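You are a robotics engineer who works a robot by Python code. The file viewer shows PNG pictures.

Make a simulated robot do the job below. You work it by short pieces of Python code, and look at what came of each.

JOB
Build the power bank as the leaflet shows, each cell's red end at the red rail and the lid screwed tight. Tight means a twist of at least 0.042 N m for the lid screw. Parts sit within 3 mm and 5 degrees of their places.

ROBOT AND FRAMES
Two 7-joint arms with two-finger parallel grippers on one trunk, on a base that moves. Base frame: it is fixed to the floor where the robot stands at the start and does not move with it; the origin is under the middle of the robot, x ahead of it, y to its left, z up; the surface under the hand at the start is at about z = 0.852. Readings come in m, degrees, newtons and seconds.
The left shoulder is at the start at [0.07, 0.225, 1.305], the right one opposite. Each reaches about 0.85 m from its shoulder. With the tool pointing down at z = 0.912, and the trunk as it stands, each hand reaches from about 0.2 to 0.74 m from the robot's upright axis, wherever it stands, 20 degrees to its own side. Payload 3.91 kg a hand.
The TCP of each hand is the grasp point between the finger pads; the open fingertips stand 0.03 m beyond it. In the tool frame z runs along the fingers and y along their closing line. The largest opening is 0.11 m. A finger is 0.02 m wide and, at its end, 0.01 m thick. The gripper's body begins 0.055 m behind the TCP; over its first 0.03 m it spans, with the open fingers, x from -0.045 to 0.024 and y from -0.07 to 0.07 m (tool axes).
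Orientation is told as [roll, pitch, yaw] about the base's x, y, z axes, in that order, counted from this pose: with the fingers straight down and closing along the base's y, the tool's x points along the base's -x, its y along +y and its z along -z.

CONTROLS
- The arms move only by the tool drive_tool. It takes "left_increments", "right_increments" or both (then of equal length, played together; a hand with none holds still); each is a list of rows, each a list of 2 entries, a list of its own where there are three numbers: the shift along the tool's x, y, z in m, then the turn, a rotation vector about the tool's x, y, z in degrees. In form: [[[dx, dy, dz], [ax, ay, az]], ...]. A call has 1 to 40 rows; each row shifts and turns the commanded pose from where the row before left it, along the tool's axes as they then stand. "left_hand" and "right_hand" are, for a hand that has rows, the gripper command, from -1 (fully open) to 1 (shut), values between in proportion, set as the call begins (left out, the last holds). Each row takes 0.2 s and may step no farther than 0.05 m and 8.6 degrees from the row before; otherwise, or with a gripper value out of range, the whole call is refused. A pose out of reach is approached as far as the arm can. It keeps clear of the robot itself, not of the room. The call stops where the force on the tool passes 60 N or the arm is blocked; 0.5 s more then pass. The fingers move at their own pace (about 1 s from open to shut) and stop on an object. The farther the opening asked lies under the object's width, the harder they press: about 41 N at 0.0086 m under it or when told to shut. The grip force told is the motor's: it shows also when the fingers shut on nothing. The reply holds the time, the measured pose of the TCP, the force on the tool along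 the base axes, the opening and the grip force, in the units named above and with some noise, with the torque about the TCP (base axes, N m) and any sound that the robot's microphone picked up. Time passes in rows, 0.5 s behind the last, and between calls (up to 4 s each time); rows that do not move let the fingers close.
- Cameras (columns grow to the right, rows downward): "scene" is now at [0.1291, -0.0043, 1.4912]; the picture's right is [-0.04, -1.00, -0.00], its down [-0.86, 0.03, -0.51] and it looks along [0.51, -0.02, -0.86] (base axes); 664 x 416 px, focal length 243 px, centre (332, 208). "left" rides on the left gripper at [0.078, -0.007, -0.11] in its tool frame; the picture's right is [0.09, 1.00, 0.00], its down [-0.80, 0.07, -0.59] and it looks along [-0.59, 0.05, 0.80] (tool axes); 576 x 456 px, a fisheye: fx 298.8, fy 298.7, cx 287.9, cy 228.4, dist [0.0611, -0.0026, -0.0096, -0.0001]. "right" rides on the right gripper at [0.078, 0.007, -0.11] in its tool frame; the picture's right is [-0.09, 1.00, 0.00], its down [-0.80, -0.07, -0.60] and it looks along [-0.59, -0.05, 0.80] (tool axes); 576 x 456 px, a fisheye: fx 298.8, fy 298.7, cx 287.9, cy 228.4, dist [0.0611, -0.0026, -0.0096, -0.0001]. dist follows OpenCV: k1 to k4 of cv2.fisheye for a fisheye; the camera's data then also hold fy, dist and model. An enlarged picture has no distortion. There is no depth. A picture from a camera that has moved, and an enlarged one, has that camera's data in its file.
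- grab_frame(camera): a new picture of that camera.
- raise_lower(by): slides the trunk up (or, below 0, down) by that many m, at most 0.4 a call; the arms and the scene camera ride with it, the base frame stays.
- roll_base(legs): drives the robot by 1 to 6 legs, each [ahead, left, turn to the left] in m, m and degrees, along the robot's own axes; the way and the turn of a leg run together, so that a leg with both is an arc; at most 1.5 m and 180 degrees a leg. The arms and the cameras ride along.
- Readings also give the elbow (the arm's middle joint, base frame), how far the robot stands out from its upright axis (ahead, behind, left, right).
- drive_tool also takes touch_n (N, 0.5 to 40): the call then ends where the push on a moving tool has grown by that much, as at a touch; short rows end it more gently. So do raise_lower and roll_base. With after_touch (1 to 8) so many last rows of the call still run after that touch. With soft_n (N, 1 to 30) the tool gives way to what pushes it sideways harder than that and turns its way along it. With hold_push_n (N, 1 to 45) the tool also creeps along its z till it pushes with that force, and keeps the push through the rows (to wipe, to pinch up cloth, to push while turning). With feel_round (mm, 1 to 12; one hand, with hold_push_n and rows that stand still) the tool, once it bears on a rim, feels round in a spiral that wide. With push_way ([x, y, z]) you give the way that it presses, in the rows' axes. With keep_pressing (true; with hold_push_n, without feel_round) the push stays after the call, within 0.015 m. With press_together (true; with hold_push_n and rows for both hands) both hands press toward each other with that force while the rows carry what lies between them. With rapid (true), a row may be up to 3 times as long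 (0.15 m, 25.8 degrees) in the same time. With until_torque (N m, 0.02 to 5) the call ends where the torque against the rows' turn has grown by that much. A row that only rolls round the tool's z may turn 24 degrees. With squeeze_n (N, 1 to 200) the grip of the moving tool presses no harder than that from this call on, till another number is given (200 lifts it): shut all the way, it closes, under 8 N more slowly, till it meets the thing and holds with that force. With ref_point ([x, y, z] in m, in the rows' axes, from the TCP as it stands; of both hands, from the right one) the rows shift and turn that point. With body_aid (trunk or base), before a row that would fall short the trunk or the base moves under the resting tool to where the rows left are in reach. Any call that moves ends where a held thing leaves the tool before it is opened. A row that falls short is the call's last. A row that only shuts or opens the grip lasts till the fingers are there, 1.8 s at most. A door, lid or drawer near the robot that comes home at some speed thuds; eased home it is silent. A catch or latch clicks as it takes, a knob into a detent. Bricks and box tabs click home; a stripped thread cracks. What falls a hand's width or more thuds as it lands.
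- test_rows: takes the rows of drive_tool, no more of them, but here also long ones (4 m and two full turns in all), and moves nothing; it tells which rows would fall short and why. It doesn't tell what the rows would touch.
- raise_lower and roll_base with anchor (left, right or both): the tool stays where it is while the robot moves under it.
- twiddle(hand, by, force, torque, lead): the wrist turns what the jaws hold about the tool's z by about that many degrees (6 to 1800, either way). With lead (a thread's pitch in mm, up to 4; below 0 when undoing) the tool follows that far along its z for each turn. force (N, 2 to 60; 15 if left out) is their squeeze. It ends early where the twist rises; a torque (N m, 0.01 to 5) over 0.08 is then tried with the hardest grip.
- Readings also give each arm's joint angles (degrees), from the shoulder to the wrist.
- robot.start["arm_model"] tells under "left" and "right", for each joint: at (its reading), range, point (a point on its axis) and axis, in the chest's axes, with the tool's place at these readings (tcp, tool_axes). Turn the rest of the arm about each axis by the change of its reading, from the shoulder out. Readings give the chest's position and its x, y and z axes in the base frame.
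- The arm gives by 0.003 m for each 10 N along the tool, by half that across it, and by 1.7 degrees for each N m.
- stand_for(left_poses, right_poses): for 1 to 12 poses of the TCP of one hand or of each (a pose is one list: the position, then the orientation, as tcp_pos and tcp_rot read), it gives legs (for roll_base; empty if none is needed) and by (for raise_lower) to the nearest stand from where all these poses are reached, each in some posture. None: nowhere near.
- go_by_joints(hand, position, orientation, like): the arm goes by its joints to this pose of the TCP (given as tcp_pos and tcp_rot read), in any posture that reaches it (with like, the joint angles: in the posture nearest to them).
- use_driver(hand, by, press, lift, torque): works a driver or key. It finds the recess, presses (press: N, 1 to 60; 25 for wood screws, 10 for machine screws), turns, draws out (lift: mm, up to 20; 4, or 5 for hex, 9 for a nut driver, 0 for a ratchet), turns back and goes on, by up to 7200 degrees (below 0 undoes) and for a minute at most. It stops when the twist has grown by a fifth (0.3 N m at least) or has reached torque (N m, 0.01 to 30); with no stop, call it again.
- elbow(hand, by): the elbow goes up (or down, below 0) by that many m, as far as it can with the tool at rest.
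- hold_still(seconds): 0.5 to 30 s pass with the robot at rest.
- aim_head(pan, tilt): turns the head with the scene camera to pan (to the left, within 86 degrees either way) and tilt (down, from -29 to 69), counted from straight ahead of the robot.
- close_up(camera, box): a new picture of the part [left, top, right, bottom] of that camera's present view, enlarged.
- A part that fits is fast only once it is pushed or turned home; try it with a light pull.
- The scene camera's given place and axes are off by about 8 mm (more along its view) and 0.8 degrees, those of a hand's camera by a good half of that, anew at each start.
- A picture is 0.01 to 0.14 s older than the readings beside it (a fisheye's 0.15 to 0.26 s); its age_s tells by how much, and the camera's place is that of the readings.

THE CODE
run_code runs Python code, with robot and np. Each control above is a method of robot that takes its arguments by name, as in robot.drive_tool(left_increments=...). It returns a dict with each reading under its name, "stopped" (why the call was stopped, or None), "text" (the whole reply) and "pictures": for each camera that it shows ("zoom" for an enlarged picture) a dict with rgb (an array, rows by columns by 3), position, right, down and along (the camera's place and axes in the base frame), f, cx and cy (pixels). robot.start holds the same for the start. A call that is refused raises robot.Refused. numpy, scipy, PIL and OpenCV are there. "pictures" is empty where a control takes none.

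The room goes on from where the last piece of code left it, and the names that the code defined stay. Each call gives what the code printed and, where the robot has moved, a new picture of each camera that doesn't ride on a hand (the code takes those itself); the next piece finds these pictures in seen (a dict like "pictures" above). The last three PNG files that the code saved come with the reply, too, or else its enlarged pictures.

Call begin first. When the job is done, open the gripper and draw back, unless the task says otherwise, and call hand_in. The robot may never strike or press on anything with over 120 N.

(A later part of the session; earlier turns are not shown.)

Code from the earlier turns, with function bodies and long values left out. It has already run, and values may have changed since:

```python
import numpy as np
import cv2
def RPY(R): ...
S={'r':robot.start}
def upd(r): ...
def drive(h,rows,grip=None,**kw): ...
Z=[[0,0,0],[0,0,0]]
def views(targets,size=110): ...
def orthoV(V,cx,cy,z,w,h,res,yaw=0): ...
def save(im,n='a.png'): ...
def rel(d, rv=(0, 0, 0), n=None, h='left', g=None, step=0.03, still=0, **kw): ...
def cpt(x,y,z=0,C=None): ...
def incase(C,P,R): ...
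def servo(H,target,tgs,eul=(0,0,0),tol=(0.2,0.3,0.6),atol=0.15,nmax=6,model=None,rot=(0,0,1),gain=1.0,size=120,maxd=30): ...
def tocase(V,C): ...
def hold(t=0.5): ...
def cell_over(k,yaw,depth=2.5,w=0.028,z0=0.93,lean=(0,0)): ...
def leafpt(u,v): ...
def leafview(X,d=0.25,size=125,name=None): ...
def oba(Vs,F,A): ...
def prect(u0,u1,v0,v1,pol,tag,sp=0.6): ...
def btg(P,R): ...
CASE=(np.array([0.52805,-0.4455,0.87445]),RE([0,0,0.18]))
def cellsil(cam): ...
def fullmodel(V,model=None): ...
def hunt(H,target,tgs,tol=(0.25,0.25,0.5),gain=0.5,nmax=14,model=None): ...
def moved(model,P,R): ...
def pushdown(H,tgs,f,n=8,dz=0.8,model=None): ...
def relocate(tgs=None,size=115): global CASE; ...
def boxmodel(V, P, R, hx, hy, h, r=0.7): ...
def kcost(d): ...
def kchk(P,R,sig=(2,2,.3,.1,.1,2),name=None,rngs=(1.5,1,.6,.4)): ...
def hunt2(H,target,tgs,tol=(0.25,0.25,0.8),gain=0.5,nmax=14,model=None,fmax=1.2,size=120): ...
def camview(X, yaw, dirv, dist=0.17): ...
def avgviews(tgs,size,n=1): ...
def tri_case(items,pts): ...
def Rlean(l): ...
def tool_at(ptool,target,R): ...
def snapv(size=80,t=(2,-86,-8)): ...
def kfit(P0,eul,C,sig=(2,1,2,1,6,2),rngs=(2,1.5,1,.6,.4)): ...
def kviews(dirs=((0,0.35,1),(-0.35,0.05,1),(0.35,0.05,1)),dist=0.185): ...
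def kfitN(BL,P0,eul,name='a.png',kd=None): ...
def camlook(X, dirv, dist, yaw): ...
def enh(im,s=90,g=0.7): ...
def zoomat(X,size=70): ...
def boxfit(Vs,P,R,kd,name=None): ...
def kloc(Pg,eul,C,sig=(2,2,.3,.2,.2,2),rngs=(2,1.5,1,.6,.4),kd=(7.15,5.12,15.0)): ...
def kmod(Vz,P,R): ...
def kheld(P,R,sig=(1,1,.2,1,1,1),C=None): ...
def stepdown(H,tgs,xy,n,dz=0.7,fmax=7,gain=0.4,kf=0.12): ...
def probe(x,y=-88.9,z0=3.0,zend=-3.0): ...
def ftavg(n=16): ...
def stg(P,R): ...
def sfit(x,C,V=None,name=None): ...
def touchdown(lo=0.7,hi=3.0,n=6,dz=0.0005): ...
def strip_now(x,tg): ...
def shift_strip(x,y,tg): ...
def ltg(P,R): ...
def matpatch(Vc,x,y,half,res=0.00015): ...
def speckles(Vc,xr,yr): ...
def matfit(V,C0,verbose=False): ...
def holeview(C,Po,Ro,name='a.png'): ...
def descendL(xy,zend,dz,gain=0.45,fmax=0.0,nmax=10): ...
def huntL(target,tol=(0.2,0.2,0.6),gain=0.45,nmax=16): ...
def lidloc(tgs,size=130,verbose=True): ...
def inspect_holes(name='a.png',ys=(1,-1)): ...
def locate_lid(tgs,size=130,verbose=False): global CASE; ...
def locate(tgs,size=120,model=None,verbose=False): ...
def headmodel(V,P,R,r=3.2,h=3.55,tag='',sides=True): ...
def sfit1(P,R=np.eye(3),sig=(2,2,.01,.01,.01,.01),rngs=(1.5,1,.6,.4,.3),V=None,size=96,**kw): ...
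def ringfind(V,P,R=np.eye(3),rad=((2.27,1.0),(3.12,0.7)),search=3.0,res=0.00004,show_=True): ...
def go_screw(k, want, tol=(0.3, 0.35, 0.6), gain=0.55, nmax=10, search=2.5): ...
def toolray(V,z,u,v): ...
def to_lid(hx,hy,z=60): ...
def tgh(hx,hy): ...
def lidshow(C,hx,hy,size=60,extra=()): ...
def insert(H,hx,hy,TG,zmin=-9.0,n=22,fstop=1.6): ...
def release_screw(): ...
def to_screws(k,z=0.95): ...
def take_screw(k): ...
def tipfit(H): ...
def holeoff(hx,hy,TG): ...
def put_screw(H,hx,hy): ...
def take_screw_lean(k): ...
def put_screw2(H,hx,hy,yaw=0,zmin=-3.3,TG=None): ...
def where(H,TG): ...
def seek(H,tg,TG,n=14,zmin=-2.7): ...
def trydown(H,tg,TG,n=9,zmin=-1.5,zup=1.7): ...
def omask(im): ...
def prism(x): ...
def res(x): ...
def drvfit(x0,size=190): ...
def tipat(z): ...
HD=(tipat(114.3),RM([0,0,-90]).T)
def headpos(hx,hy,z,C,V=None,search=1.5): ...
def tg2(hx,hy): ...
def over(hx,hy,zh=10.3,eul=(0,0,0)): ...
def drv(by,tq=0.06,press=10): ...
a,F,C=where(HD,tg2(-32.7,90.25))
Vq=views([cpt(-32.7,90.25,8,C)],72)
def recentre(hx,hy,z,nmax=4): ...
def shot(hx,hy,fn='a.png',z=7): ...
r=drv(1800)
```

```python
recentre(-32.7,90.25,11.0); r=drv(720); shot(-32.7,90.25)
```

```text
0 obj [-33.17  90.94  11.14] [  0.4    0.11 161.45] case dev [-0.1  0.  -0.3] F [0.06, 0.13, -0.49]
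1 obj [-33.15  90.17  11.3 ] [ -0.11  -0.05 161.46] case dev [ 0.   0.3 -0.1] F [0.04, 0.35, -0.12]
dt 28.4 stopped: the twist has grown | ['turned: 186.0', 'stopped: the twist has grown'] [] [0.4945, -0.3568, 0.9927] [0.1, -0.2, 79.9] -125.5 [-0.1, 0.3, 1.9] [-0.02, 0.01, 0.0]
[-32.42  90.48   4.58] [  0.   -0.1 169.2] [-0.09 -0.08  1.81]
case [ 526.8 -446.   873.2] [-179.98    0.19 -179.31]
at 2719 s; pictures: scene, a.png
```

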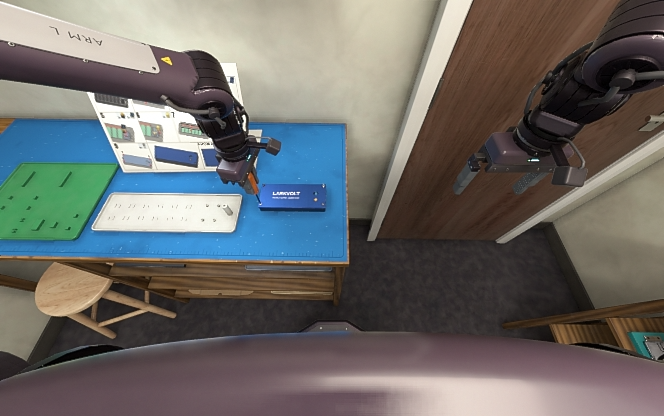

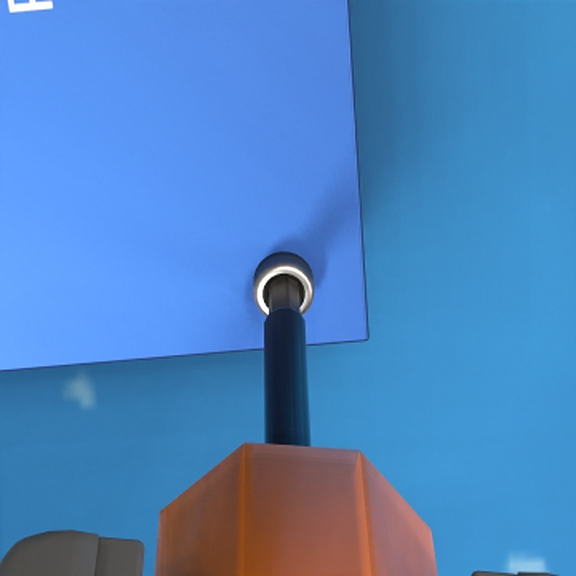

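```python
def tz(n=12):
    A=[]
    for i in range(n):
        hold(0.5); A.append(np.r_[S['r']['left_mean force'],S['r']['left_wrist_torque'],S['r']['left_joint angles'][-1],S['r']['left_tcp_rot'][2]])
    A=np.array(A); return A.mean(0),A.std(0)
AX=np.array([-0.0147,0.002,1.0])
def roll(d,**kw):
    n=max(1,int(np.ceil(abs(d)/1.5)))
    return drive('left',[[[0,0,0],[0,0,d/n]]]*n,ref_point=list(HD[0]),**kw)
def prt(t,m,s): print(t,'F',m[:3].round(2),'T',m[3:6].round(3),'sdTz',s[5].round(3),'j7',m[6].round(1),'yaw',m[7].round(1))
m,s=tz(20); prt(0,m,s); T0=m[5]; tot=0
for i in range(10):
    roll(2.0); tot+=2; m,s=tz(12); prt(tot,m,s)
    if m[5]-T0>0.045: break
```

```text
0 F [ 0.06 -0.36  2.1 ] T [-0.046 -0.008  0.012] sdTz 0.017 j7 -125.5 yaw 80.0
2 F [-0.16  0.71 -0.97] T [0.033 0.018 0.016] sdTz 0.023 j7 -129.4 yaw 77.4
4 F [-0.31  0.34 -0.76] T [0.029 0.017 0.025] sdTz 0.016 j7 -132.6 yaw 75.8
6 F [-0.08  0.72  1.96] T [0.069 0.017 0.019] sdTz 0.023 j7 -135.3 yaw 73.9
8 F [-0.22 -0.23 -1.15] T [-0.06   0.008  0.008] sdTz 0.02 j7 -139.3 yaw 71.6
10 F [ 0.15 -0.6   1.7 ] T [-0.082 -0.01   0.04 ] sdTz 0.029 j7 -142.2 yaw 69.8
12 F [-0.13 -0.15  1.92] T [-0.05  -0.002  0.029] sdTz 0.021 j7 -144.2 yaw 67.6
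14 F [-0.23  0.88  2.08] T [0.048 0.003 0.032] sdTz 0.017 j7 -145.7 yaw 65.9
16 F [-0.23 -0.7  -1.14] T [-0.113  0.017  0.037] sdTz 0.026 j7 -148.1 yaw 63.6
18 F [ 1.7  -0.49  1.72] T [-0.087 -0.162  0.038] sdTz 0.017 j7 -149.5 yaw 61.9
20 F [ 1.26 -0.5  -1.04] T [-0.088 -0.105  0.021] sdTz 0.014 j7 -151.6 yaw 59.6
at 2797 s; pictures: scene
```

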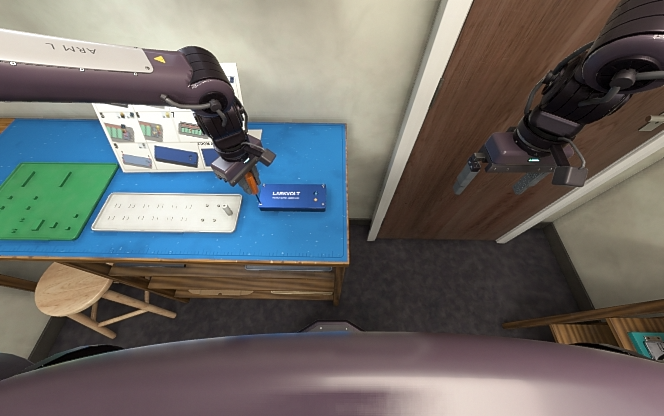

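```python
def rollbig(d,step=12):
    n=max(1,int(np.ceil(abs(d)/step)))
    rows=[[[0,0,0],[0,0,d/n]]]*n
    return drive('left',rows,ref_point=[0,0,0])
roll(-4.0); rel([0,0,0.006],n=6); hold(0.5)
Vq=views([cpt(-32.7,90.25,6.8)],72); save(Vq[1]['rgb'],'a.png')
rollbig(-120,8); hold(0.5); print(S['r']['left_tcp_rot'],S['r']['left_joint angles'])
recentre(-32.7,90.25,9.5,nmax=6); shot(-32.7,90.25,'b.png')
```

```text
[-0.2, -0.3, -176.7] [101.5, 40.4, -115.3, 96.1, -71.6, 6.8, -32.8]
0 obj [-33.03  89.33  10.02] [ -0.4    0.14 -86.9 ] case dev [-0.  -0.3 -0. ] F [-0.51, -0.05, -0.05]
1 obj [-33.19  89.92  10.28] [  0.03   0.15 -86.91] case dev [ 0.1 -0.4 -0.1] F [0.19, -0.22, -0.56]
[-33.18  89.49   9.61] [  0.    0.1 -86.9] [ 0.05 -0.15 -0.74]
case [ 527.2 -447.5  873.9] [-179.98    0.32 -179.37]
at 2808 s; pictures: scene, a.png, b.png
```

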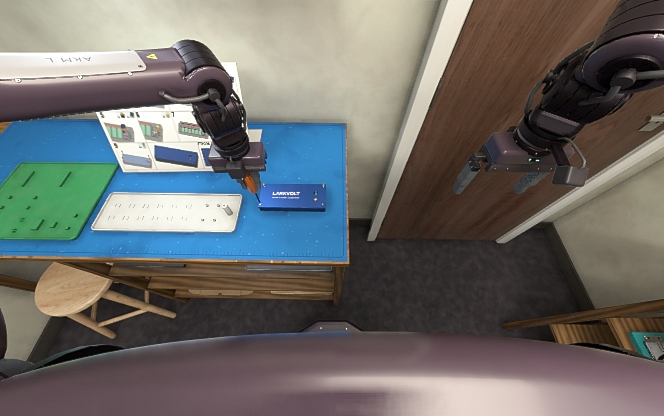

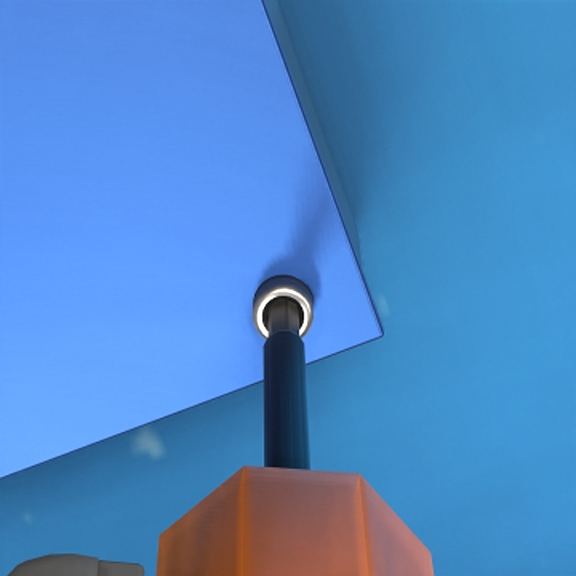

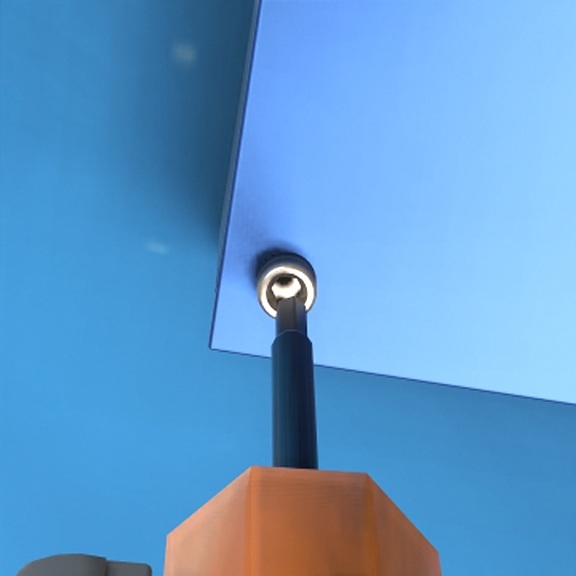

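```python
m,s=tz(24); prt('free',m,s); TZ0=m[5]
def setin(hx,hy,zin=5.2,n=12):
    TG=tg2(hx,hy); a,F,C=where(HD,TG)
    for i in range(n):
        ex=np.array([hx,hy])-a[:2]
        if a[2]<zin: break
        if F[2]>2.0: d=np.r_[np.clip(ex*0.35,-.3,.3),0.5 if F[2]>3.5 else 0]
        elif np.linalg.norm(ex)<0.5 or a[2]<6.2: d=np.r_[0,0,-1.3]
        else: d=np.r_[np.clip(ex*0.4,-.4,.4),-0.6 if a[2]>8.3 else 0]
        rel(C[1]@d/1000); a,F,C=where(HD,TG)
    return a,F,C
a,F,C=setin(-32.65,90.3); shot(-32.7,90.25)
```

```text
free F [-0.04  0.02 -0.35] T [ 0.004 -0.005  0.006] sdTz 0.017 j7 -32.1 yaw -176.2
[-33.17  89.53   9.65] [  0.    0.1 -86.9] [ 0.17 -0.21 -0.53]
[-33.17  89.54   9.59] [ -0.    0.1 -86.9] [-0.16  0.56 -0.62]
[-32.96  90.11   8.66] [  0.    0.2 -86.9] [-0.06 -0.01 -0.19]
[-31.94  90.65   7.42] [ -0.    0.2 -86.9] [-0.32 -0.09  0.05]
[-32.64  90.3    7.87] [ -0.1   0.2 -86.9] [ 0.12 -0.25 -0.35]
[-32.27  90.34   6.15] [ -0.    0.1 -86.9] [-0.25 -0.12 -0.25]
[-32.27  90.23   6.01] [ -0.1   0.  -86.9] [-0.73 -0.58  2.83]
[-32.4   90.17   5.92] [  0.    0.  -86.9] [ 0.03 -0.58  2.99]
[-32.4   90.19   5.92] [  0.    0.  -86.9] [ 0.19 -0.7   3.29]
[-32.43  90.18   5.88] [  0.1   0.1 -86.9] [ 1.01 -0.88  1.73]
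[-32.43  90.19   5.94] [  0.2   0.1 -86.9] [ 0.55 -1.09  4.07]
[-32.44  90.19   5.95] [  0.2   0.1 -86.9] [ 1.18 -0.94  3.59]
[-32.44  90.19   5.93] [  0.2   0.1 -86.9] [ 0.72 -0.82  4.  ]
[-32.45  90.2    5.88] [  0.2   0.1 -86.9] [ 1.12 -0.67  3.3 ]
case [ 526.7 -447.3  873.5] [-179.85    0.46 -179.45]
at 2832 s; pictures: scene, a.png
```

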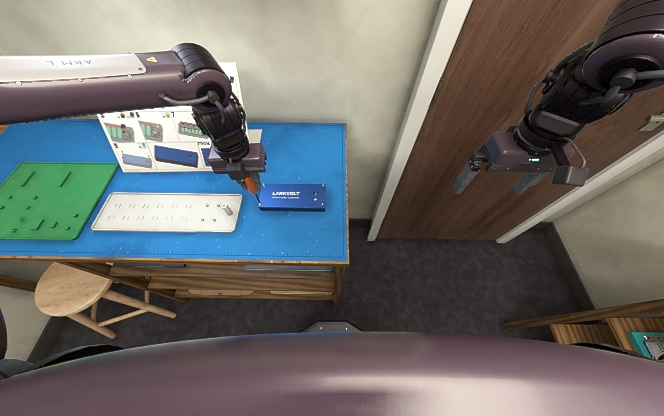

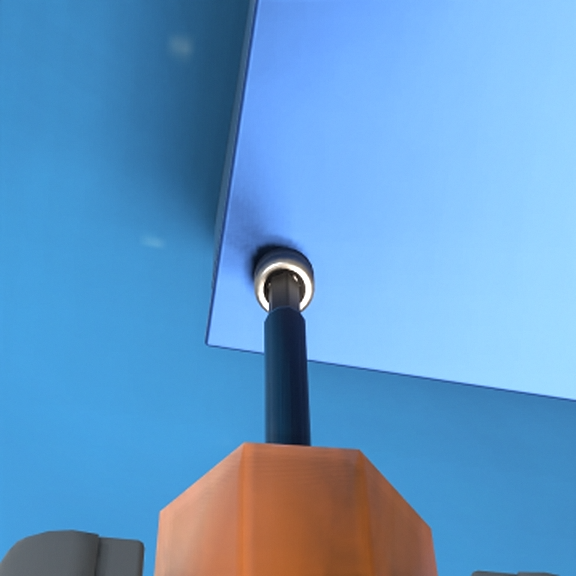

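```python
TG=tg2(-32.7,90.25)
for i in range(10):
    roll(-3.0,hold_push_n=3.0); a,F,C=where(HD,TG)
    if a[2]<5.2: break
shot(-32.7,90.25)
```

```text
[-32.46  90.2    6.02] [  0.5   0.2 -84.2] [ 1.52 -0.81  2.03]
[-32.47  90.16   5.92] [  0.2   0.  -81.3] [ 1.13 -0.67  4.06]
[-32.47  90.16   6.08] [  0.2   0.  -78.2] [ 1.07 -1.2   1.91]
[-32.48  90.11   6.01] [  0.2  -0.1 -75.2] [ 1.25 -0.82  1.72]
[-32.46  90.13   6.04] [  0.5   0.2 -72.2] [ 0.91 -0.39  2.12]
[-32.45  90.1    5.98] [  0.2  -0.  -69.4] [ 1.63 -0.73  1.93]
[-32.43  90.11   5.94] [  0.6   0.1 -66.2] [ 0.85 -0.64  4.09]
[-32.42  90.08   5.95] [  0.4  -0.1 -63. ] [ 1.54 -0.47  4.19]
[-32.43  90.05   5.75] [  0.4   0.  -60.2] [ 1.13 -0.83  1.18]
[-32.43  90.06   4.86] [  0.2  -0.2 -57.5] [ 1.8  -0.83  1.1 ]
[-32.45  90.09   4.8 ] [  0.2  -0.2 -57.5] [ 1.3  -1.28  0.88]
case [ 527.  -447.7  874.3] [-179.86    0.47 -179.24]
at 2846 s; pictures: scene, a.png
```

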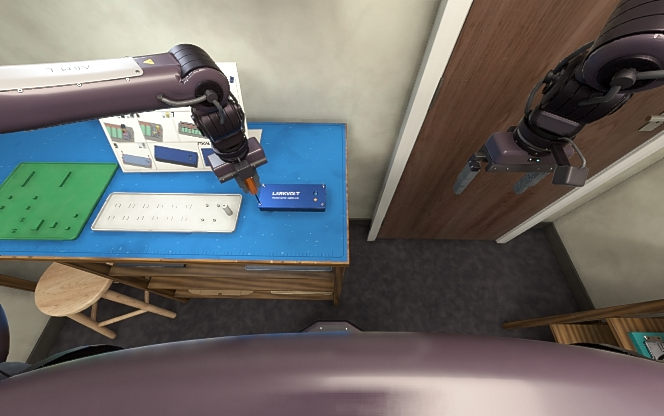

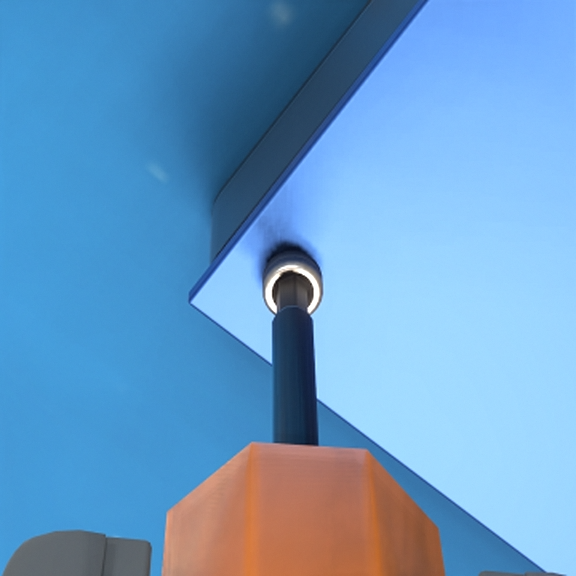

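```python
def tzp(n=10):
    A=[]
    for i in range(n):
        hold(0.5); A.append(np.r_[S['r']['left_mean force'],S['r']['left_wrist_torque'],S['r']['left_joint angles'][-1],S['r']['left_tcp_rot'][2]])
    A=np.array(A); return A.mean(0),A.std(0)
drive('left',[Z]*6,hold_push_n=8.0); a,F,C=where(HD,TG); m,s=tz(10); prt(0,m,s)
for d in (-5,-5,-5,-5,5,5,5,5,4,4,4,4):
    roll(d,hold_push_n=8.0); m,s=tz(12); prt(d,m,s)
    if m[5]-TZ0>0.05: break
shot(-32.7,90.25)
```

```text
[-32.45  90.07   4.72] [  0.2  -0.1 -57.5] [ 1.13 -0.5   5.65]
0 F [ 1.14 -0.44  6.03] T [-0.055 -0.108 -0.008] sdTz 0.019 j7 -4.0 yaw -146.5
-5 F [ 0.47 -0.31  6.22] T [-0.037 -0.045 -0.007] sdTz 0.016 j7 0.8 yaw -141.3
-5 F [ 0.86 -0.18  6.49] T [-0.032 -0.083 -0.006] sdTz 0.02 j7 5.9 yaw -136.1
-5 F [ 0.68 -0.19  5.91] T [-0.024 -0.065  0.003] sdTz 0.015 j7 10.7 yaw -131.4
-5 F [ 0.75 -0.5   6.34] T [-0.054 -0.092 -0.018] sdTz 0.018 j7 15.5 yaw -126.3
5 F [-0.3   0.01  8.31] T [ 0.004  0.027 -0.008] sdTz 0.015 j7 10.1 yaw -131.5
5 F [-0.44  0.13  8.39] T [0.012 0.036 0.011] sdTz 0.023 j7 6.0 yaw -136.2
5 F [-0.12 -0.2   6.66] T [-0.039  0.005  0.006] sdTz 0.017 j7 0.7 yaw -141.4
5 F [-0.16 -0.34  6.92] T [-0.024  0.013  0.005] sdTz 0.024 j7 -4.5 yaw -146.5
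4 F [-0.19 -0.16  6.74] T [-0.022  0.028  0.012] sdTz 0.022 j7 -8.0 yaw -150.3
4 F [-0.3  -0.3   6.44] T [-0.032  0.029  0.019] sdTz 0.02 j7 -12.1 yaw -154.2
4 F [-0.18 -0.01  8.41] T [-0.001  0.033  0.009] sdTz 0.021 j7 -15.7 yaw -158.0
4 F [0.39 0.22 6.34] T [ 0.012 -0.051  0.015] sdTz 0.022 j7 -19.4 yaw -162.2
[-32.51  90.     4.63] [  0.1   0.4 -73. ] [ 0.18 -0.09  6.47]
case [ 526.2 -446.3  873.9] [-179.84    0.48 -179.3 ]
at 2942 s; pictures: scene, a.png
```

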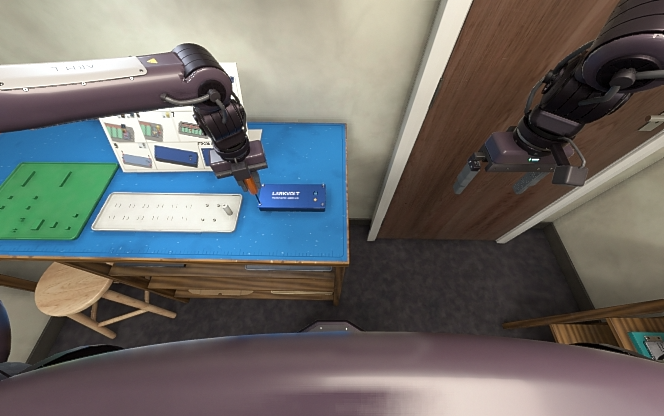

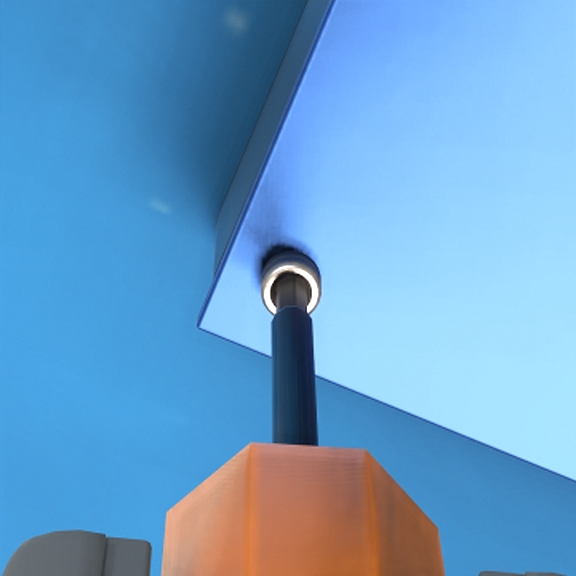

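```python
LOG=[]
for i in range(14):
    roll(5,hold_push_n=8.0); m,s=tz(12); prt(i,m,s); LOG.append((m[7],m[5]))
    if m[5]-TZ0>0.05: break
shot(-32.7,90.25)
```

```text
0 F [-0.3   0.12  6.44] T [0.015 0.008 0.023] sdTz 0.014 j7 -24.7 yaw -167.4
1 F [-0.12  0.59  8.74] T [0.045 0.033 0.027] sdTz 0.024 j7 -29.2 yaw -172.4
2 F [-0.32  0.53  6.77] T [ 0.048 -0.002  0.017] sdTz 0.014 j7 -34.3 yaw -177.3
3 F [0.31 0.55 6.77] T [ 0.034 -0.002  0.014] sdTz 0.024 j7 -38.9 yaw 177.9
4 F [-0.21  0.51  6.76] T [ 0.048 -0.008  0.019] sdTz 0.019 j7 -43.8 yaw 173.1
5 F [-0.71  0.79  8.49] T [0.078 0.04  0.017] sdTz 0.023 j7 -48.8 yaw 168.0
6 F [0.85 0.84 8.34] T [ 0.058 -0.055 -0.004] sdTz 0.016 j7 -53.4 yaw 162.9
7 F [-0.09  0.42  9.13] T [ 0.038  0.068 -0.013] sdTz 0.015 j7 -58.5 yaw 157.7
8 F [0.59 0.56 6.81] T [ 0.02  -0.042 -0.017] sdTz 0.018 j7 -63.5 yaw 152.8
9 F [-0.44  0.73  6.68] T [ 0.077  0.013 -0.038] sdTz 0.02 j7 -68.3 yaw 147.7
10 F [0.63 0.47 6.22] T [ 0.057 -0.073 -0.003] sdTz 0.015 j7 -72.6 yaw 142.6
11 F [-0.09 -0.04  8.42] T [-0.028  0.01  -0.01 ] sdTz 0.017 j7 -78.1 yaw 137.8
12 F [-0.23  0.53  8.84] T [0.067 0.008 0.003] sdTz 0.02 j7 -82.7 yaw 132.9
13 F [0.15 0.16 8.71] T [ 0.006 -0.011 -0.004] sdTz 0.017 j7 -87.6 yaw 127.9
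[-32.45  90.59   4.48] [  -0.2   -0.1 -143. ] [-0.09  0.31  8.28]
case [ 526.3 -447.9  874.1] [-179.83    0.43 -179.19]
at 3045 s; pictures: scene, a.png
```

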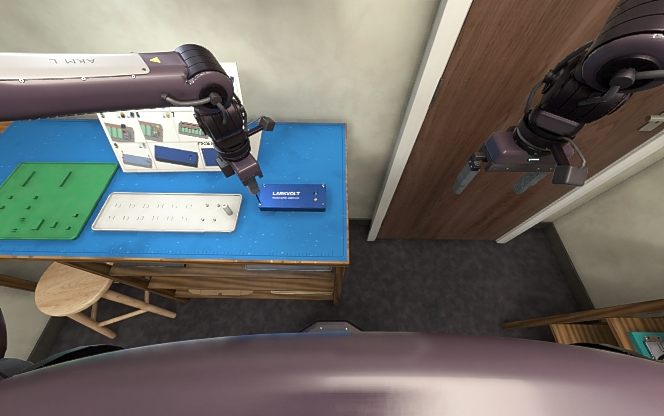

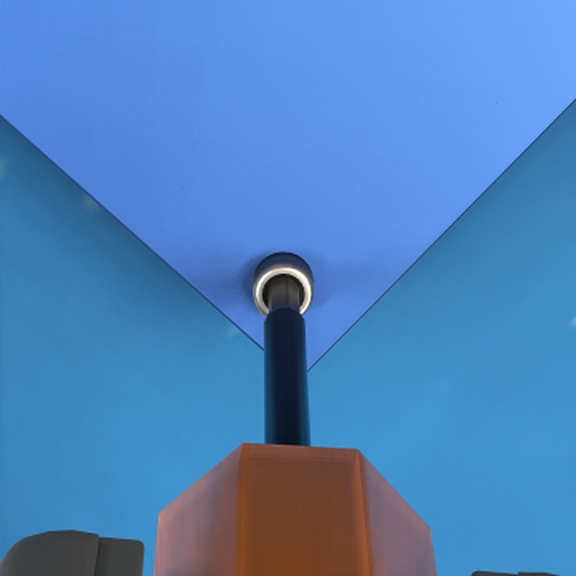

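```python
rel([0,0,0.016],n=12); hold(0.5); print(S['r']['left_mean force'])
def hexang(hx,hy,z=6.8,fn=None):
    V,C=locate(tg2(hx,hy),100); X=cpt(hx,hy,z,C); Vq=views([X],60); P,im,q=ringfind(Vq,X,C[1],search=1.2)
    Vl=tocase(Vq,(P,C[1])); res=0.00002; n=200; o=orthoV(Vl[1:],0,0,0,(2*n+1)*res,(2*n+1)*res,res)
    print('head',incase(C,P,C[1])[0].round(2)); return o,Vq[1]['rgb']
o1,z1=hexang(-32.7,90.25); save(cv2.resize(o1,(700,700),interpolation=cv2.INTER_CUBIC),'a.png'); save(z1,'b.png')
m,s=tz(16); prt('free',m,s)
for i in range(4):
    rollbig(-20,8); m,s=tz(16); prt('free',m,s)
```

```text
[0.08, 0.11, -0.48]
head [-32.1   90.45   6.8 ]
free F [ 0.02 -0.01 -0.38] T [-0.003 -0.009 -0.001] sdTz 0.016 j7 -87.4 yaw 127.7
free F [ 0.05  0.1  -0.48] T [ 0.005 -0.001 -0.002] sdTz 0.015 j7 -68.4 yaw 147.4
free F [ 0.01  0.03 -0.56] T [0.002 0.    0.002] sdTz 0.016 j7 -48.0 yaw 167.5
free F [-0.13 -0.05 -0.34] T [ 0.001 -0.001  0.001] sdTz 0.016 j7 -28.6 yaw -172.2
free F [ 0.01 -0.03 -0.5 ] T [ 0.002 -0.005 -0.003] sdTz 0.014 j7 -8.4 yaw -152.5
at 3094 s; pictures: scene, a.png, b.png
```

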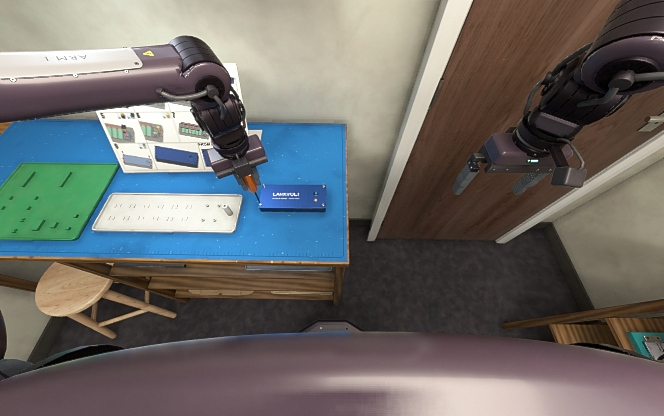

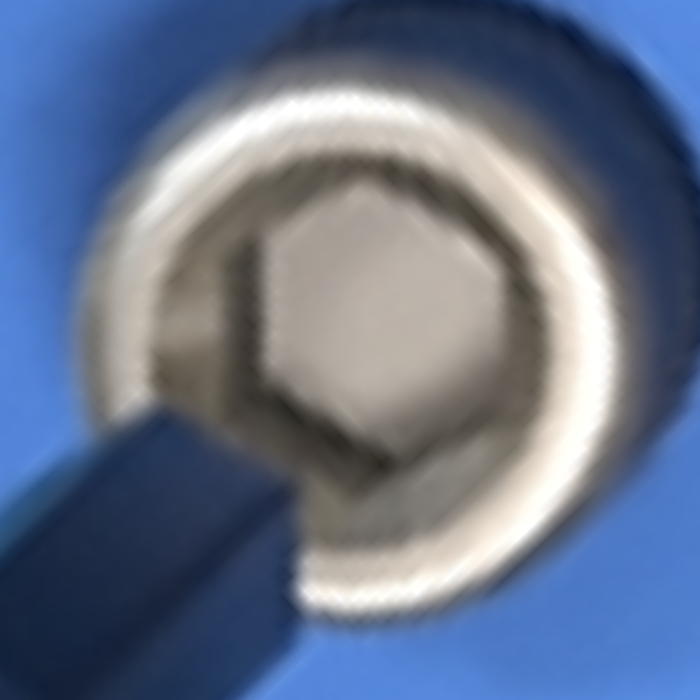

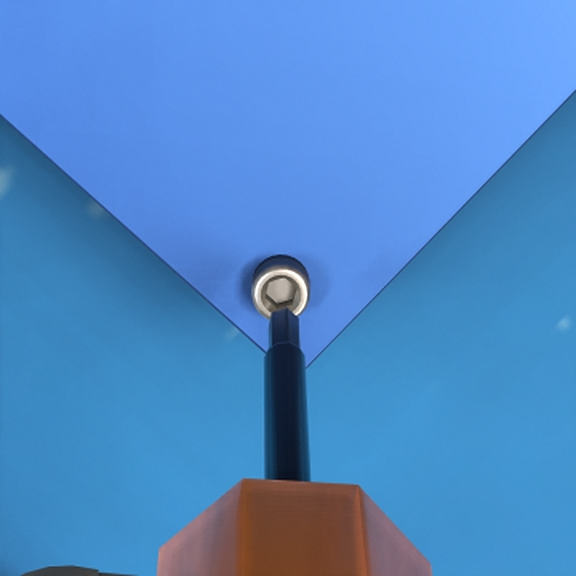

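```python
ps=S['r']['left_tcp_rot'][2]; rollbig(ps-(-108.0),8); hold(0.5); print(S['r']['left_tcp_rot'])
TG=tg2(-32.7,90.25); a,F,C=where(HD,TG); servo(HD,(-32.6,90.4,9.0),TG,eul=(0,0,-18.7),rot=(1,1,1),gain=0.6,atol=0.5,nmax=5,tol=(0.5,0.5,1.0),size=100)
a,F,C=setin(-32.6,90.4,n=8); shot(-32.7,90.25)
```

```text
[0.3, 0.2, -108.0]
[-31.66  88.95  16.12] [  0.3  -0.  -18.8] [-0.05  0.29 -0.59]
0 obj [-31.66  88.98  16.16] [  0.33  -0.03 -18.79] case dev [ 0.1 -0.  -0.5] F [-0.19, 0.2, 0.02]
1 obj [-32.66  90.04  11.39] [ -0.1   -0.09 -18.8 ] case dev [ 0.1 -0.6  0. ] F [0.19, -0.03, -0.25]
2 obj [-32.3   89.66  10.38] [ -0.14  -0.03 -18.8 ] case dev [-0.2 -0.2 -0.1] F [0.13, -0.18, -0.55]
3 obj [-33.11  90.34   9.56] [ -0.18  -0.05 -18.8 ] case dev [ 0.1 -0.5  0.3] F [0.1, -0.11, 0.08]
4 obj [-33.13  90.32   9.55] [ -0.14  -0.1  -18.79] case dev [ 0.2 -0.3  0.3] F [0.23, -0.55, -0.45]
5 obj [-33.12  90.29   9.5 ] [ -0.13  -0.1  -18.8 ] case dev [ 0.1 -0.1  0.3] F [-0.14, 0.29, -0.46]
[-33.13  90.28   9.44] [ -0.1  -0.1 -18.8] [-0.17 -0.13 -0.48]
[-32.84  90.85   8.23] [ -0.2  -0.1 -18.8] [-0.19  0.08 -0.46]
[-32.53  90.45   8.37] [ -0.2  -0.1 -18.8] [ 0.15  0.16 -0.58]
[-32.27  90.93   7.33] [ -0.2  -0.  -18.8] [ 0.39 -0.05 -0.17]
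[-33.08  90.58   7.59] [ -0.1  -0.1 -18.8] [-0.22 -0.06 -0.39]
[-33.08  90.53   7.57] [ -0.1   0.  -18.8] [-0.02  0.21 -0.65]
[-32.73  90.34   6.93] [ -0.1  -0.1 -18.8] [ 0.07  0.11 -0.24]
[-32.25  90.35   6.17] [ -0.1  -0.2 -18.8] [-0.01  0.03  0.19]
[-32.06  89.86   4.58] [ -0.1  -0.2 -18.8] [0.26 0.1  0.85]
[-32.06  89.84   4.56] [ -0.1  -0.2 -18.8] [-0.1  -0.51  0.52]
case [ 526.5 -448.2  873.6] [-179.76    0.33 -179.32]
at 3111 s; pictures: scene, a.png
```

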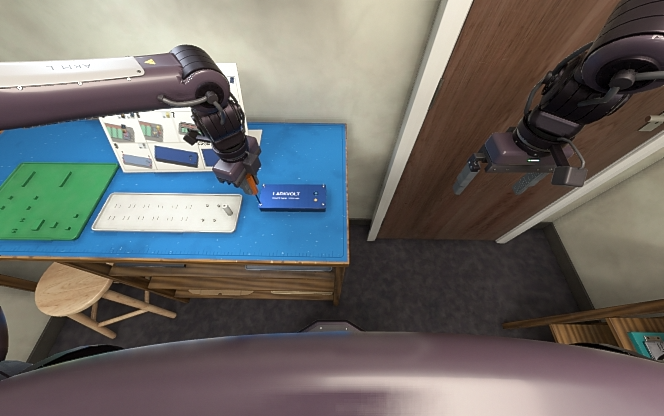

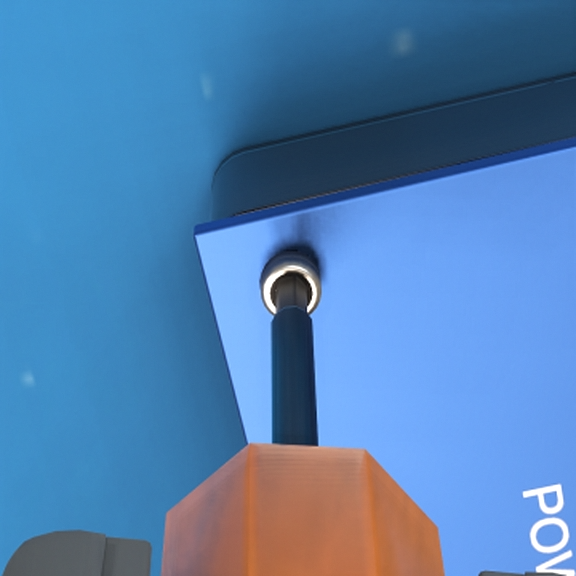

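```python
drive('left',[Z]*4,hold_push_n=8.0)
for i in range(8):
    roll(3,hold_push_n=8.0); m,s=tz(12); prt(i,m,s)
    if m[5]>0.06: break
rel([0,0,0.018],n=14); hold(0.5); print(S['r']['left_tcp_rot'])
o2,z2=hexang(-32.7,90.25); save(np.hstack([cv2.resize(o,(600,600),interpolation=cv2.INTER_CUBIC) for o in (o1,o2)]),'a.png'); save(z2,'b.png')
```

```text
0 F [-0.94  0.69  6.  ] T [0.084 0.102 0.009] sdTz 0.019 j7 32.4 yaw -110.7
1 F [0.   1.   7.75] T [ 0.117 -0.    -0.01 ] sdTz 0.018 j7 29.8 yaw -113.7
2 F [-0.57  0.13  7.7 ] T [0.026 0.049 0.002] sdTz 0.012 j7 26.7 yaw -116.7
3 F [-0.21  0.12  8.01] T [0.027 0.033 0.009] sdTz 0.024 j7 23.9 yaw -119.6
4 F [-0.25  0.57  6.25] T [0.051 0.033 0.004] sdTz 0.021 j7 20.9 yaw -122.7
5 F [0.25 0.15 6.18] T [ 0.024 -0.003 -0.   ] sdTz 0.023 j7 18.2 yaw -125.7
6 F [-0.8   0.18  6.31] T [0.017 0.086 0.007] sdTz 0.02 j7 14.6 yaw -128.8
7 F [0.03 0.25 5.83] T [ 0.015 -0.011  0.005] sdTz 0.018 j7 12.4 yaw -131.5
[0.1, -0.1, -132.0]
head [-33.9   89.37   6.8 ]
at 3171 s; pictures: scene, a.png, b.png
```

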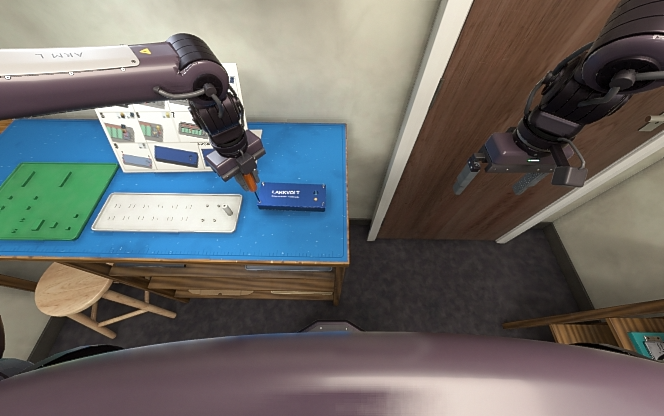

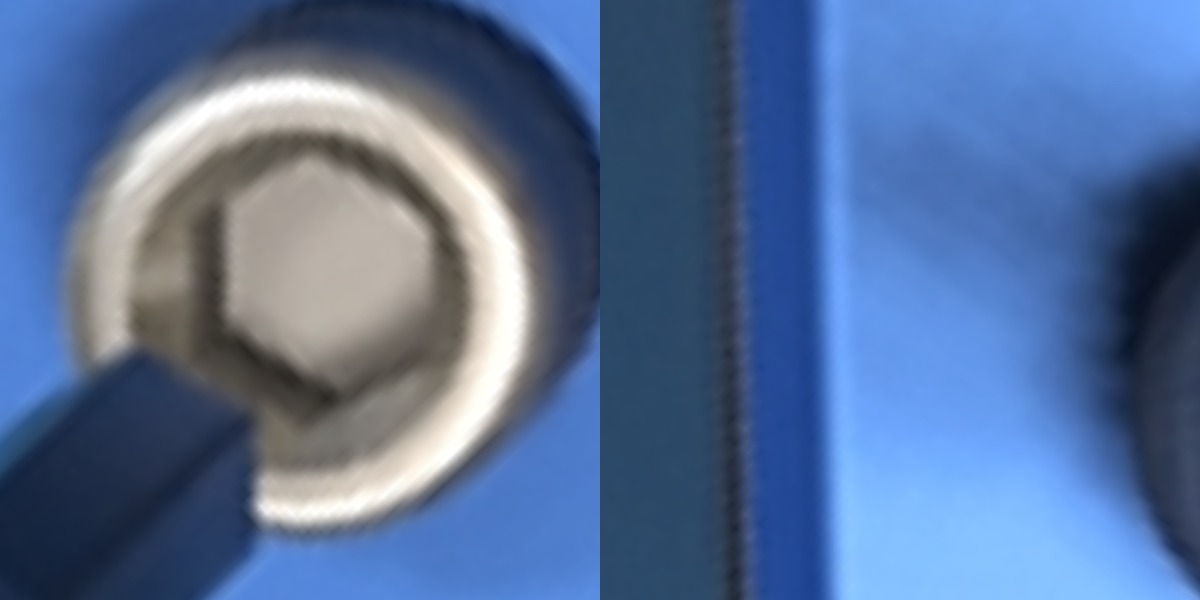

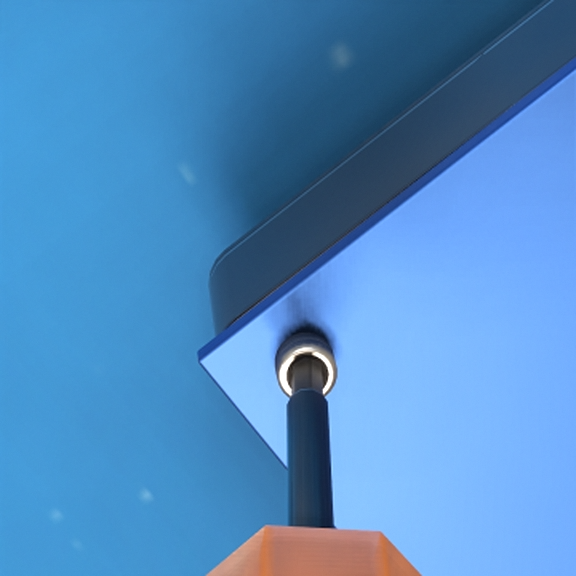

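```python
print(S['r']['left_mean force'],S['r']['left_wrist_torque'],S['r']['left_tcp_pos'])
for i in range(10):
    rel([0,0,-0.0025 if i<6 else -0.001],n=4,still=2); F=S['r']['left_mean force']; print(i,F,S['r']['left_tcp_pos'],S['r']['left_wrist_torque'])
    if F[2]>1.0: break
m,s=tz(10); prt('down',m,s)
shot(-32.7,90.25)
```

```text
[-0.01, 0.37, -3.45] [0.09, -0.02, 0.06] [0.4934, -0.3572, 1.0067]
0 [0.04, -0.12, -3.46] [0.493, -0.3561, 1.0036] [0.11, 0.03, 0.07]
1 [-0.28, 0.39, -4.28] [0.4935, -0.3542, 1.0018] [0.07, 0.0, -0.01]
2 [0.03, 0.52, -3.44] [0.4932, -0.3552, 0.9989] [0.16, 0.05, -0.02]
3 [-0.85, 1.48, -3.63] [0.4933, -0.3553, 0.9958] [0.23, 0.08, 0.02]
4 [-0.49, 1.08, -3.25] [0.4945, -0.3542, 0.9935] [0.12, 0.05, 0.02]
5 [-1.58, 2.04, 1.49] [0.4931, -0.3569, 0.9925] [0.28, 0.22, -0.01]
down F [-1.67  2.47  1.35] T [0.27  0.206 0.021] sdTz 0.019 j7 11.4 yaw -131.9
[-32.15  89.8    4.93] [  0.    0.6 -42.6] [-1.8   2.16  1.17]
case [ 526.  -447.9  873.9] [-179.75    0.36 -179.41]
at 3185 s; pictures: scene, a.png
```

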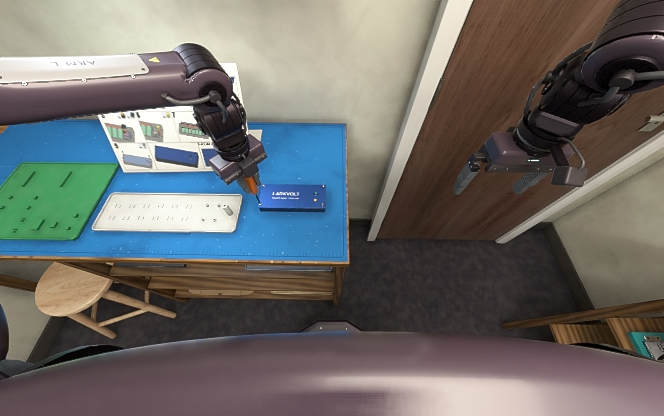

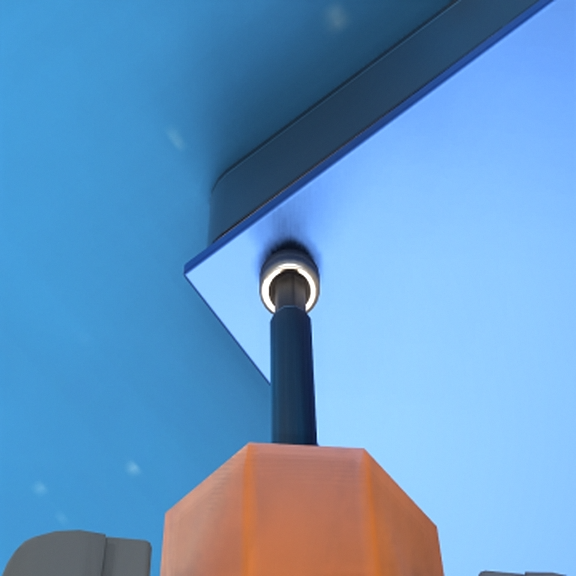

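```python
def relax(n=4):
    for i in range(n):
        hold(0.6); F=np.array(S['r']['left_mean force'])
        if np.linalg.norm(F[:2])<0.9: break
        rel(np.r_[np.clip(F[:2]*0.0003,-.0007,.0007),0])
    return F
def pullout(back=3.0,up=0.014):
    print('relax',relax()); tot=0
    if back: roll(-back); tot=back
    z0=S['r']['left_tcp_pos'][2]
    for i in range(14):
        rel([0,0,0.0012],n=2,still=3); F=S['r']['left_mean force']; dz=S['r']['left_tcp_pos'][2]-z0; print(i,round(dz*1000,1),F,S['r']['left_tcp_rot'][2])
        if F[2]<-1.7:
            rel([0,0,-0.0012]); roll(-2.5); tot+=2.5; relax(2)
        elif dz>0.0045: rel([0,0,up-dz],n=6); return tot
    print('NOT OUT'); return None
print(pullout(3.0,0.017)); hold(0.5)
o2,z2=hexang(-32.7,90.25); save(np.hstack([cv2.resize(o,(600,600),interpolation=cv2.INTER_CUBIC) for o in (o1,o2)]),'a.png'); save(z2,'b.png')
```

```text
relax [-0.22  0.02  1.68]
0 1.4 [0.25, -0.16, -3.96] -129.0
1 1.7 [0.03, -0.42, -3.42] -126.5
2 -0.1 [-0.28, 0.12, -1.02] -124.0
3 0.9 [-0.29, -0.01, -2.45] -124.0
4 3.3 [0.07, -0.07, -0.46] -121.1
5 4.2 [0.08, -0.33, -0.62] -121.1
6 4.9 [-0.36, 0.01, -0.68] -121.1
10.5
head [-32.1   90.29   6.8 ]
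at 3206 s; pictures: scene, a.png, b.png
```

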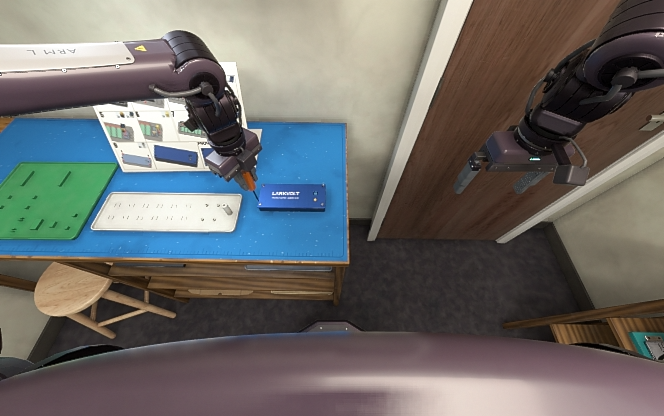

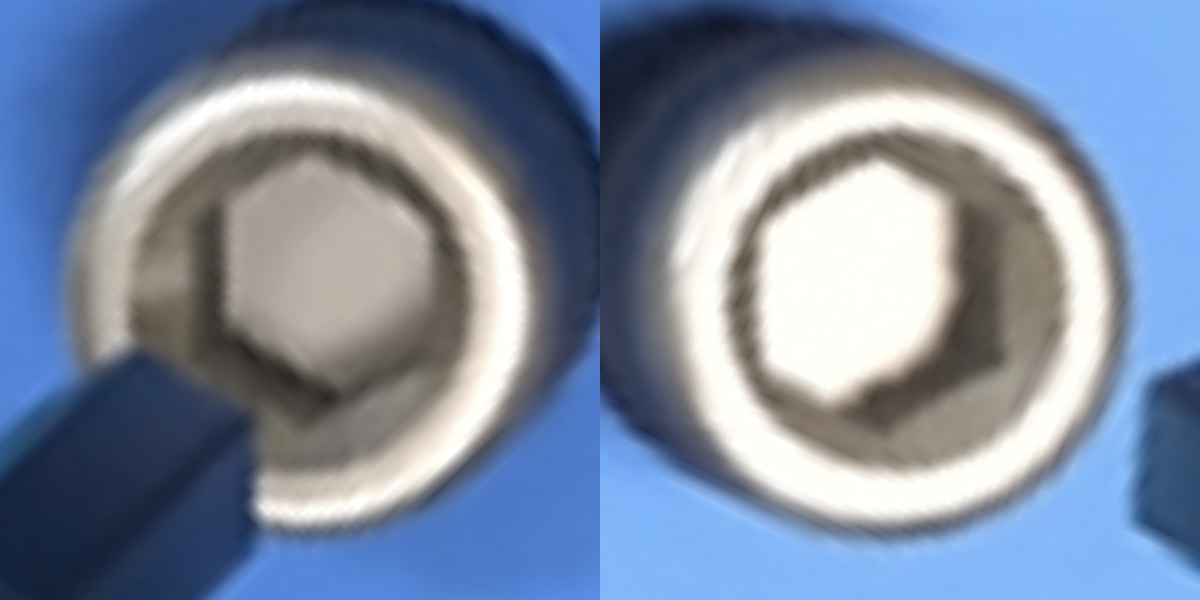

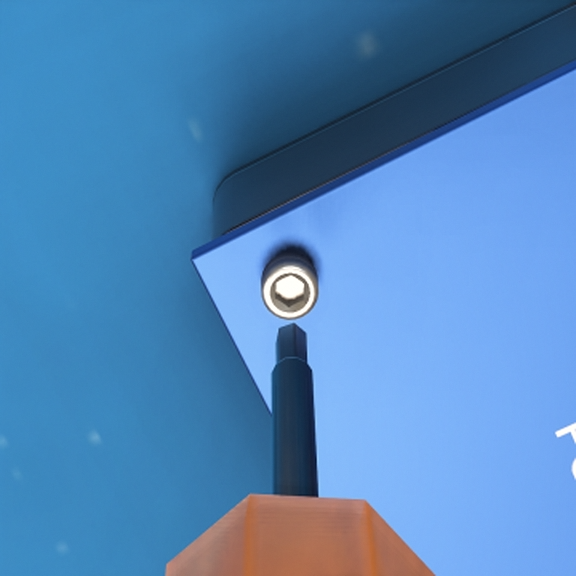

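```python
ps=S['r']['left_tcp_rot'][2]; rollbig(ps-(-113.0),8); hold(0.5)
servo(HD,(-32.5,90.3,8.6),TG,eul=(0,0,-23.7),rot=(1,1,1),gain=0.6,atol=0.5,nmax=4,tol=(0.5,0.5,1.0),size=100)
a,F,C=setin(-32.5,90.3,n=10)
drive('left',[Z]*6,hold_push_n=10.0); print(S['r']['left_tcp_rot'],S['r']['left_mean force'])
r=drive('left',[[[0,0,0],[0,0,2.0]]]*25,ref_point=list(HD[0]),until_torque=0.05); print(r['left_tcp_rot'],r['left_wrist_torque'],r['left_ft_force'])
m,s=tz(12); prt('after',m,s); a,F,C=where(HD,TG)
```

```text
0 obj [-32.15  90.31  21.55] [  0.05  -0.03 -23.93] case dev [ 0.  -0.2 -0.4] F [0.01, -0.47, -0.88]
1 obj [-32.02  90.41  14.2 ] [  0.07  -0.1  -23.92] case dev [-0.   0.3 -0.2] F [0.06, -0.08, -0.44]
2 obj [-32.6   89.76  10.51] [  0.09  -0.06 -23.91] case dev [-0.7  0.1  0.3] F [-0.22, -0.05, -0.17]
3 obj [-33.16  90.15   9.2 ] [  0.01  -0.05 -23.92] case dev [0.4 0.2 0.2] F [0.16, 0.13, -0.08]
4 obj [-31.86  89.48   8.37] [  0.09  -0.06 -23.92] case dev [-0.3 -0.2 -0. ] F [0.46, 0.04, -0.31]
[-31.82  89.57   8.5 ] [  0.1  -0.1 -23.9] [ 0.28 -0.1   0.03]
[-32.62  90.32   7.74] [  0.1  -0.1 -23.9] [-0.02  0.06 -0.31]
[-32.28  90.42   6.37] [  0.1  -0.1 -23.9] [0.09 0.13 0.12]
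[-32.35  90.31   6.11] [ -0.   -0.2 -23.9] [ 1.08 -0.96  1.02]
[-32.3   90.23   6.08] [ -0.1  -0.2 -23.9] [ 0.13 -0.71  4.16]
[-32.28  90.16   5.93] [ -0.1  -0.1 -23.9] [ 0.53 -0.89  3.7 ]
[-32.32  90.27   6.08] [ -0.1  -0.2 -23.9] [ 0.2  -1.26  2.47]
[-32.31  90.3    6.11] [ -0.1  -0.1 -23.9] [-0.16 -1.12  1.99]
[-32.15  89.94   4.63] [ -0.2  -0.1 -23.9] [-0.06 -0.71  2.22]
[0.2, -0.2, -113.2] [-0.68, -0.63, 8.31]
STOPPED: stopped in row 8 (left hand): the torque grew by the amount asked; the commanded pose is now the measured one
[-0.1, -0.4, -125.2] [-0.1, 0.15, 0.0] [-1.5, -1.3, 2.2]
after F [-1.38 -0.73  1.84] T [-0.073  0.144  0.007] sdTz 0.015 j7 18.2 yaw -125.2
[-32.17  89.92   4.54] [ -0.    0.2 -35.8] [-1.29 -0.82  1.51]
at 3230 s; pictures: scene, 12107_zoom.png, 12108_zoom.png, 12109_zoom.png
```

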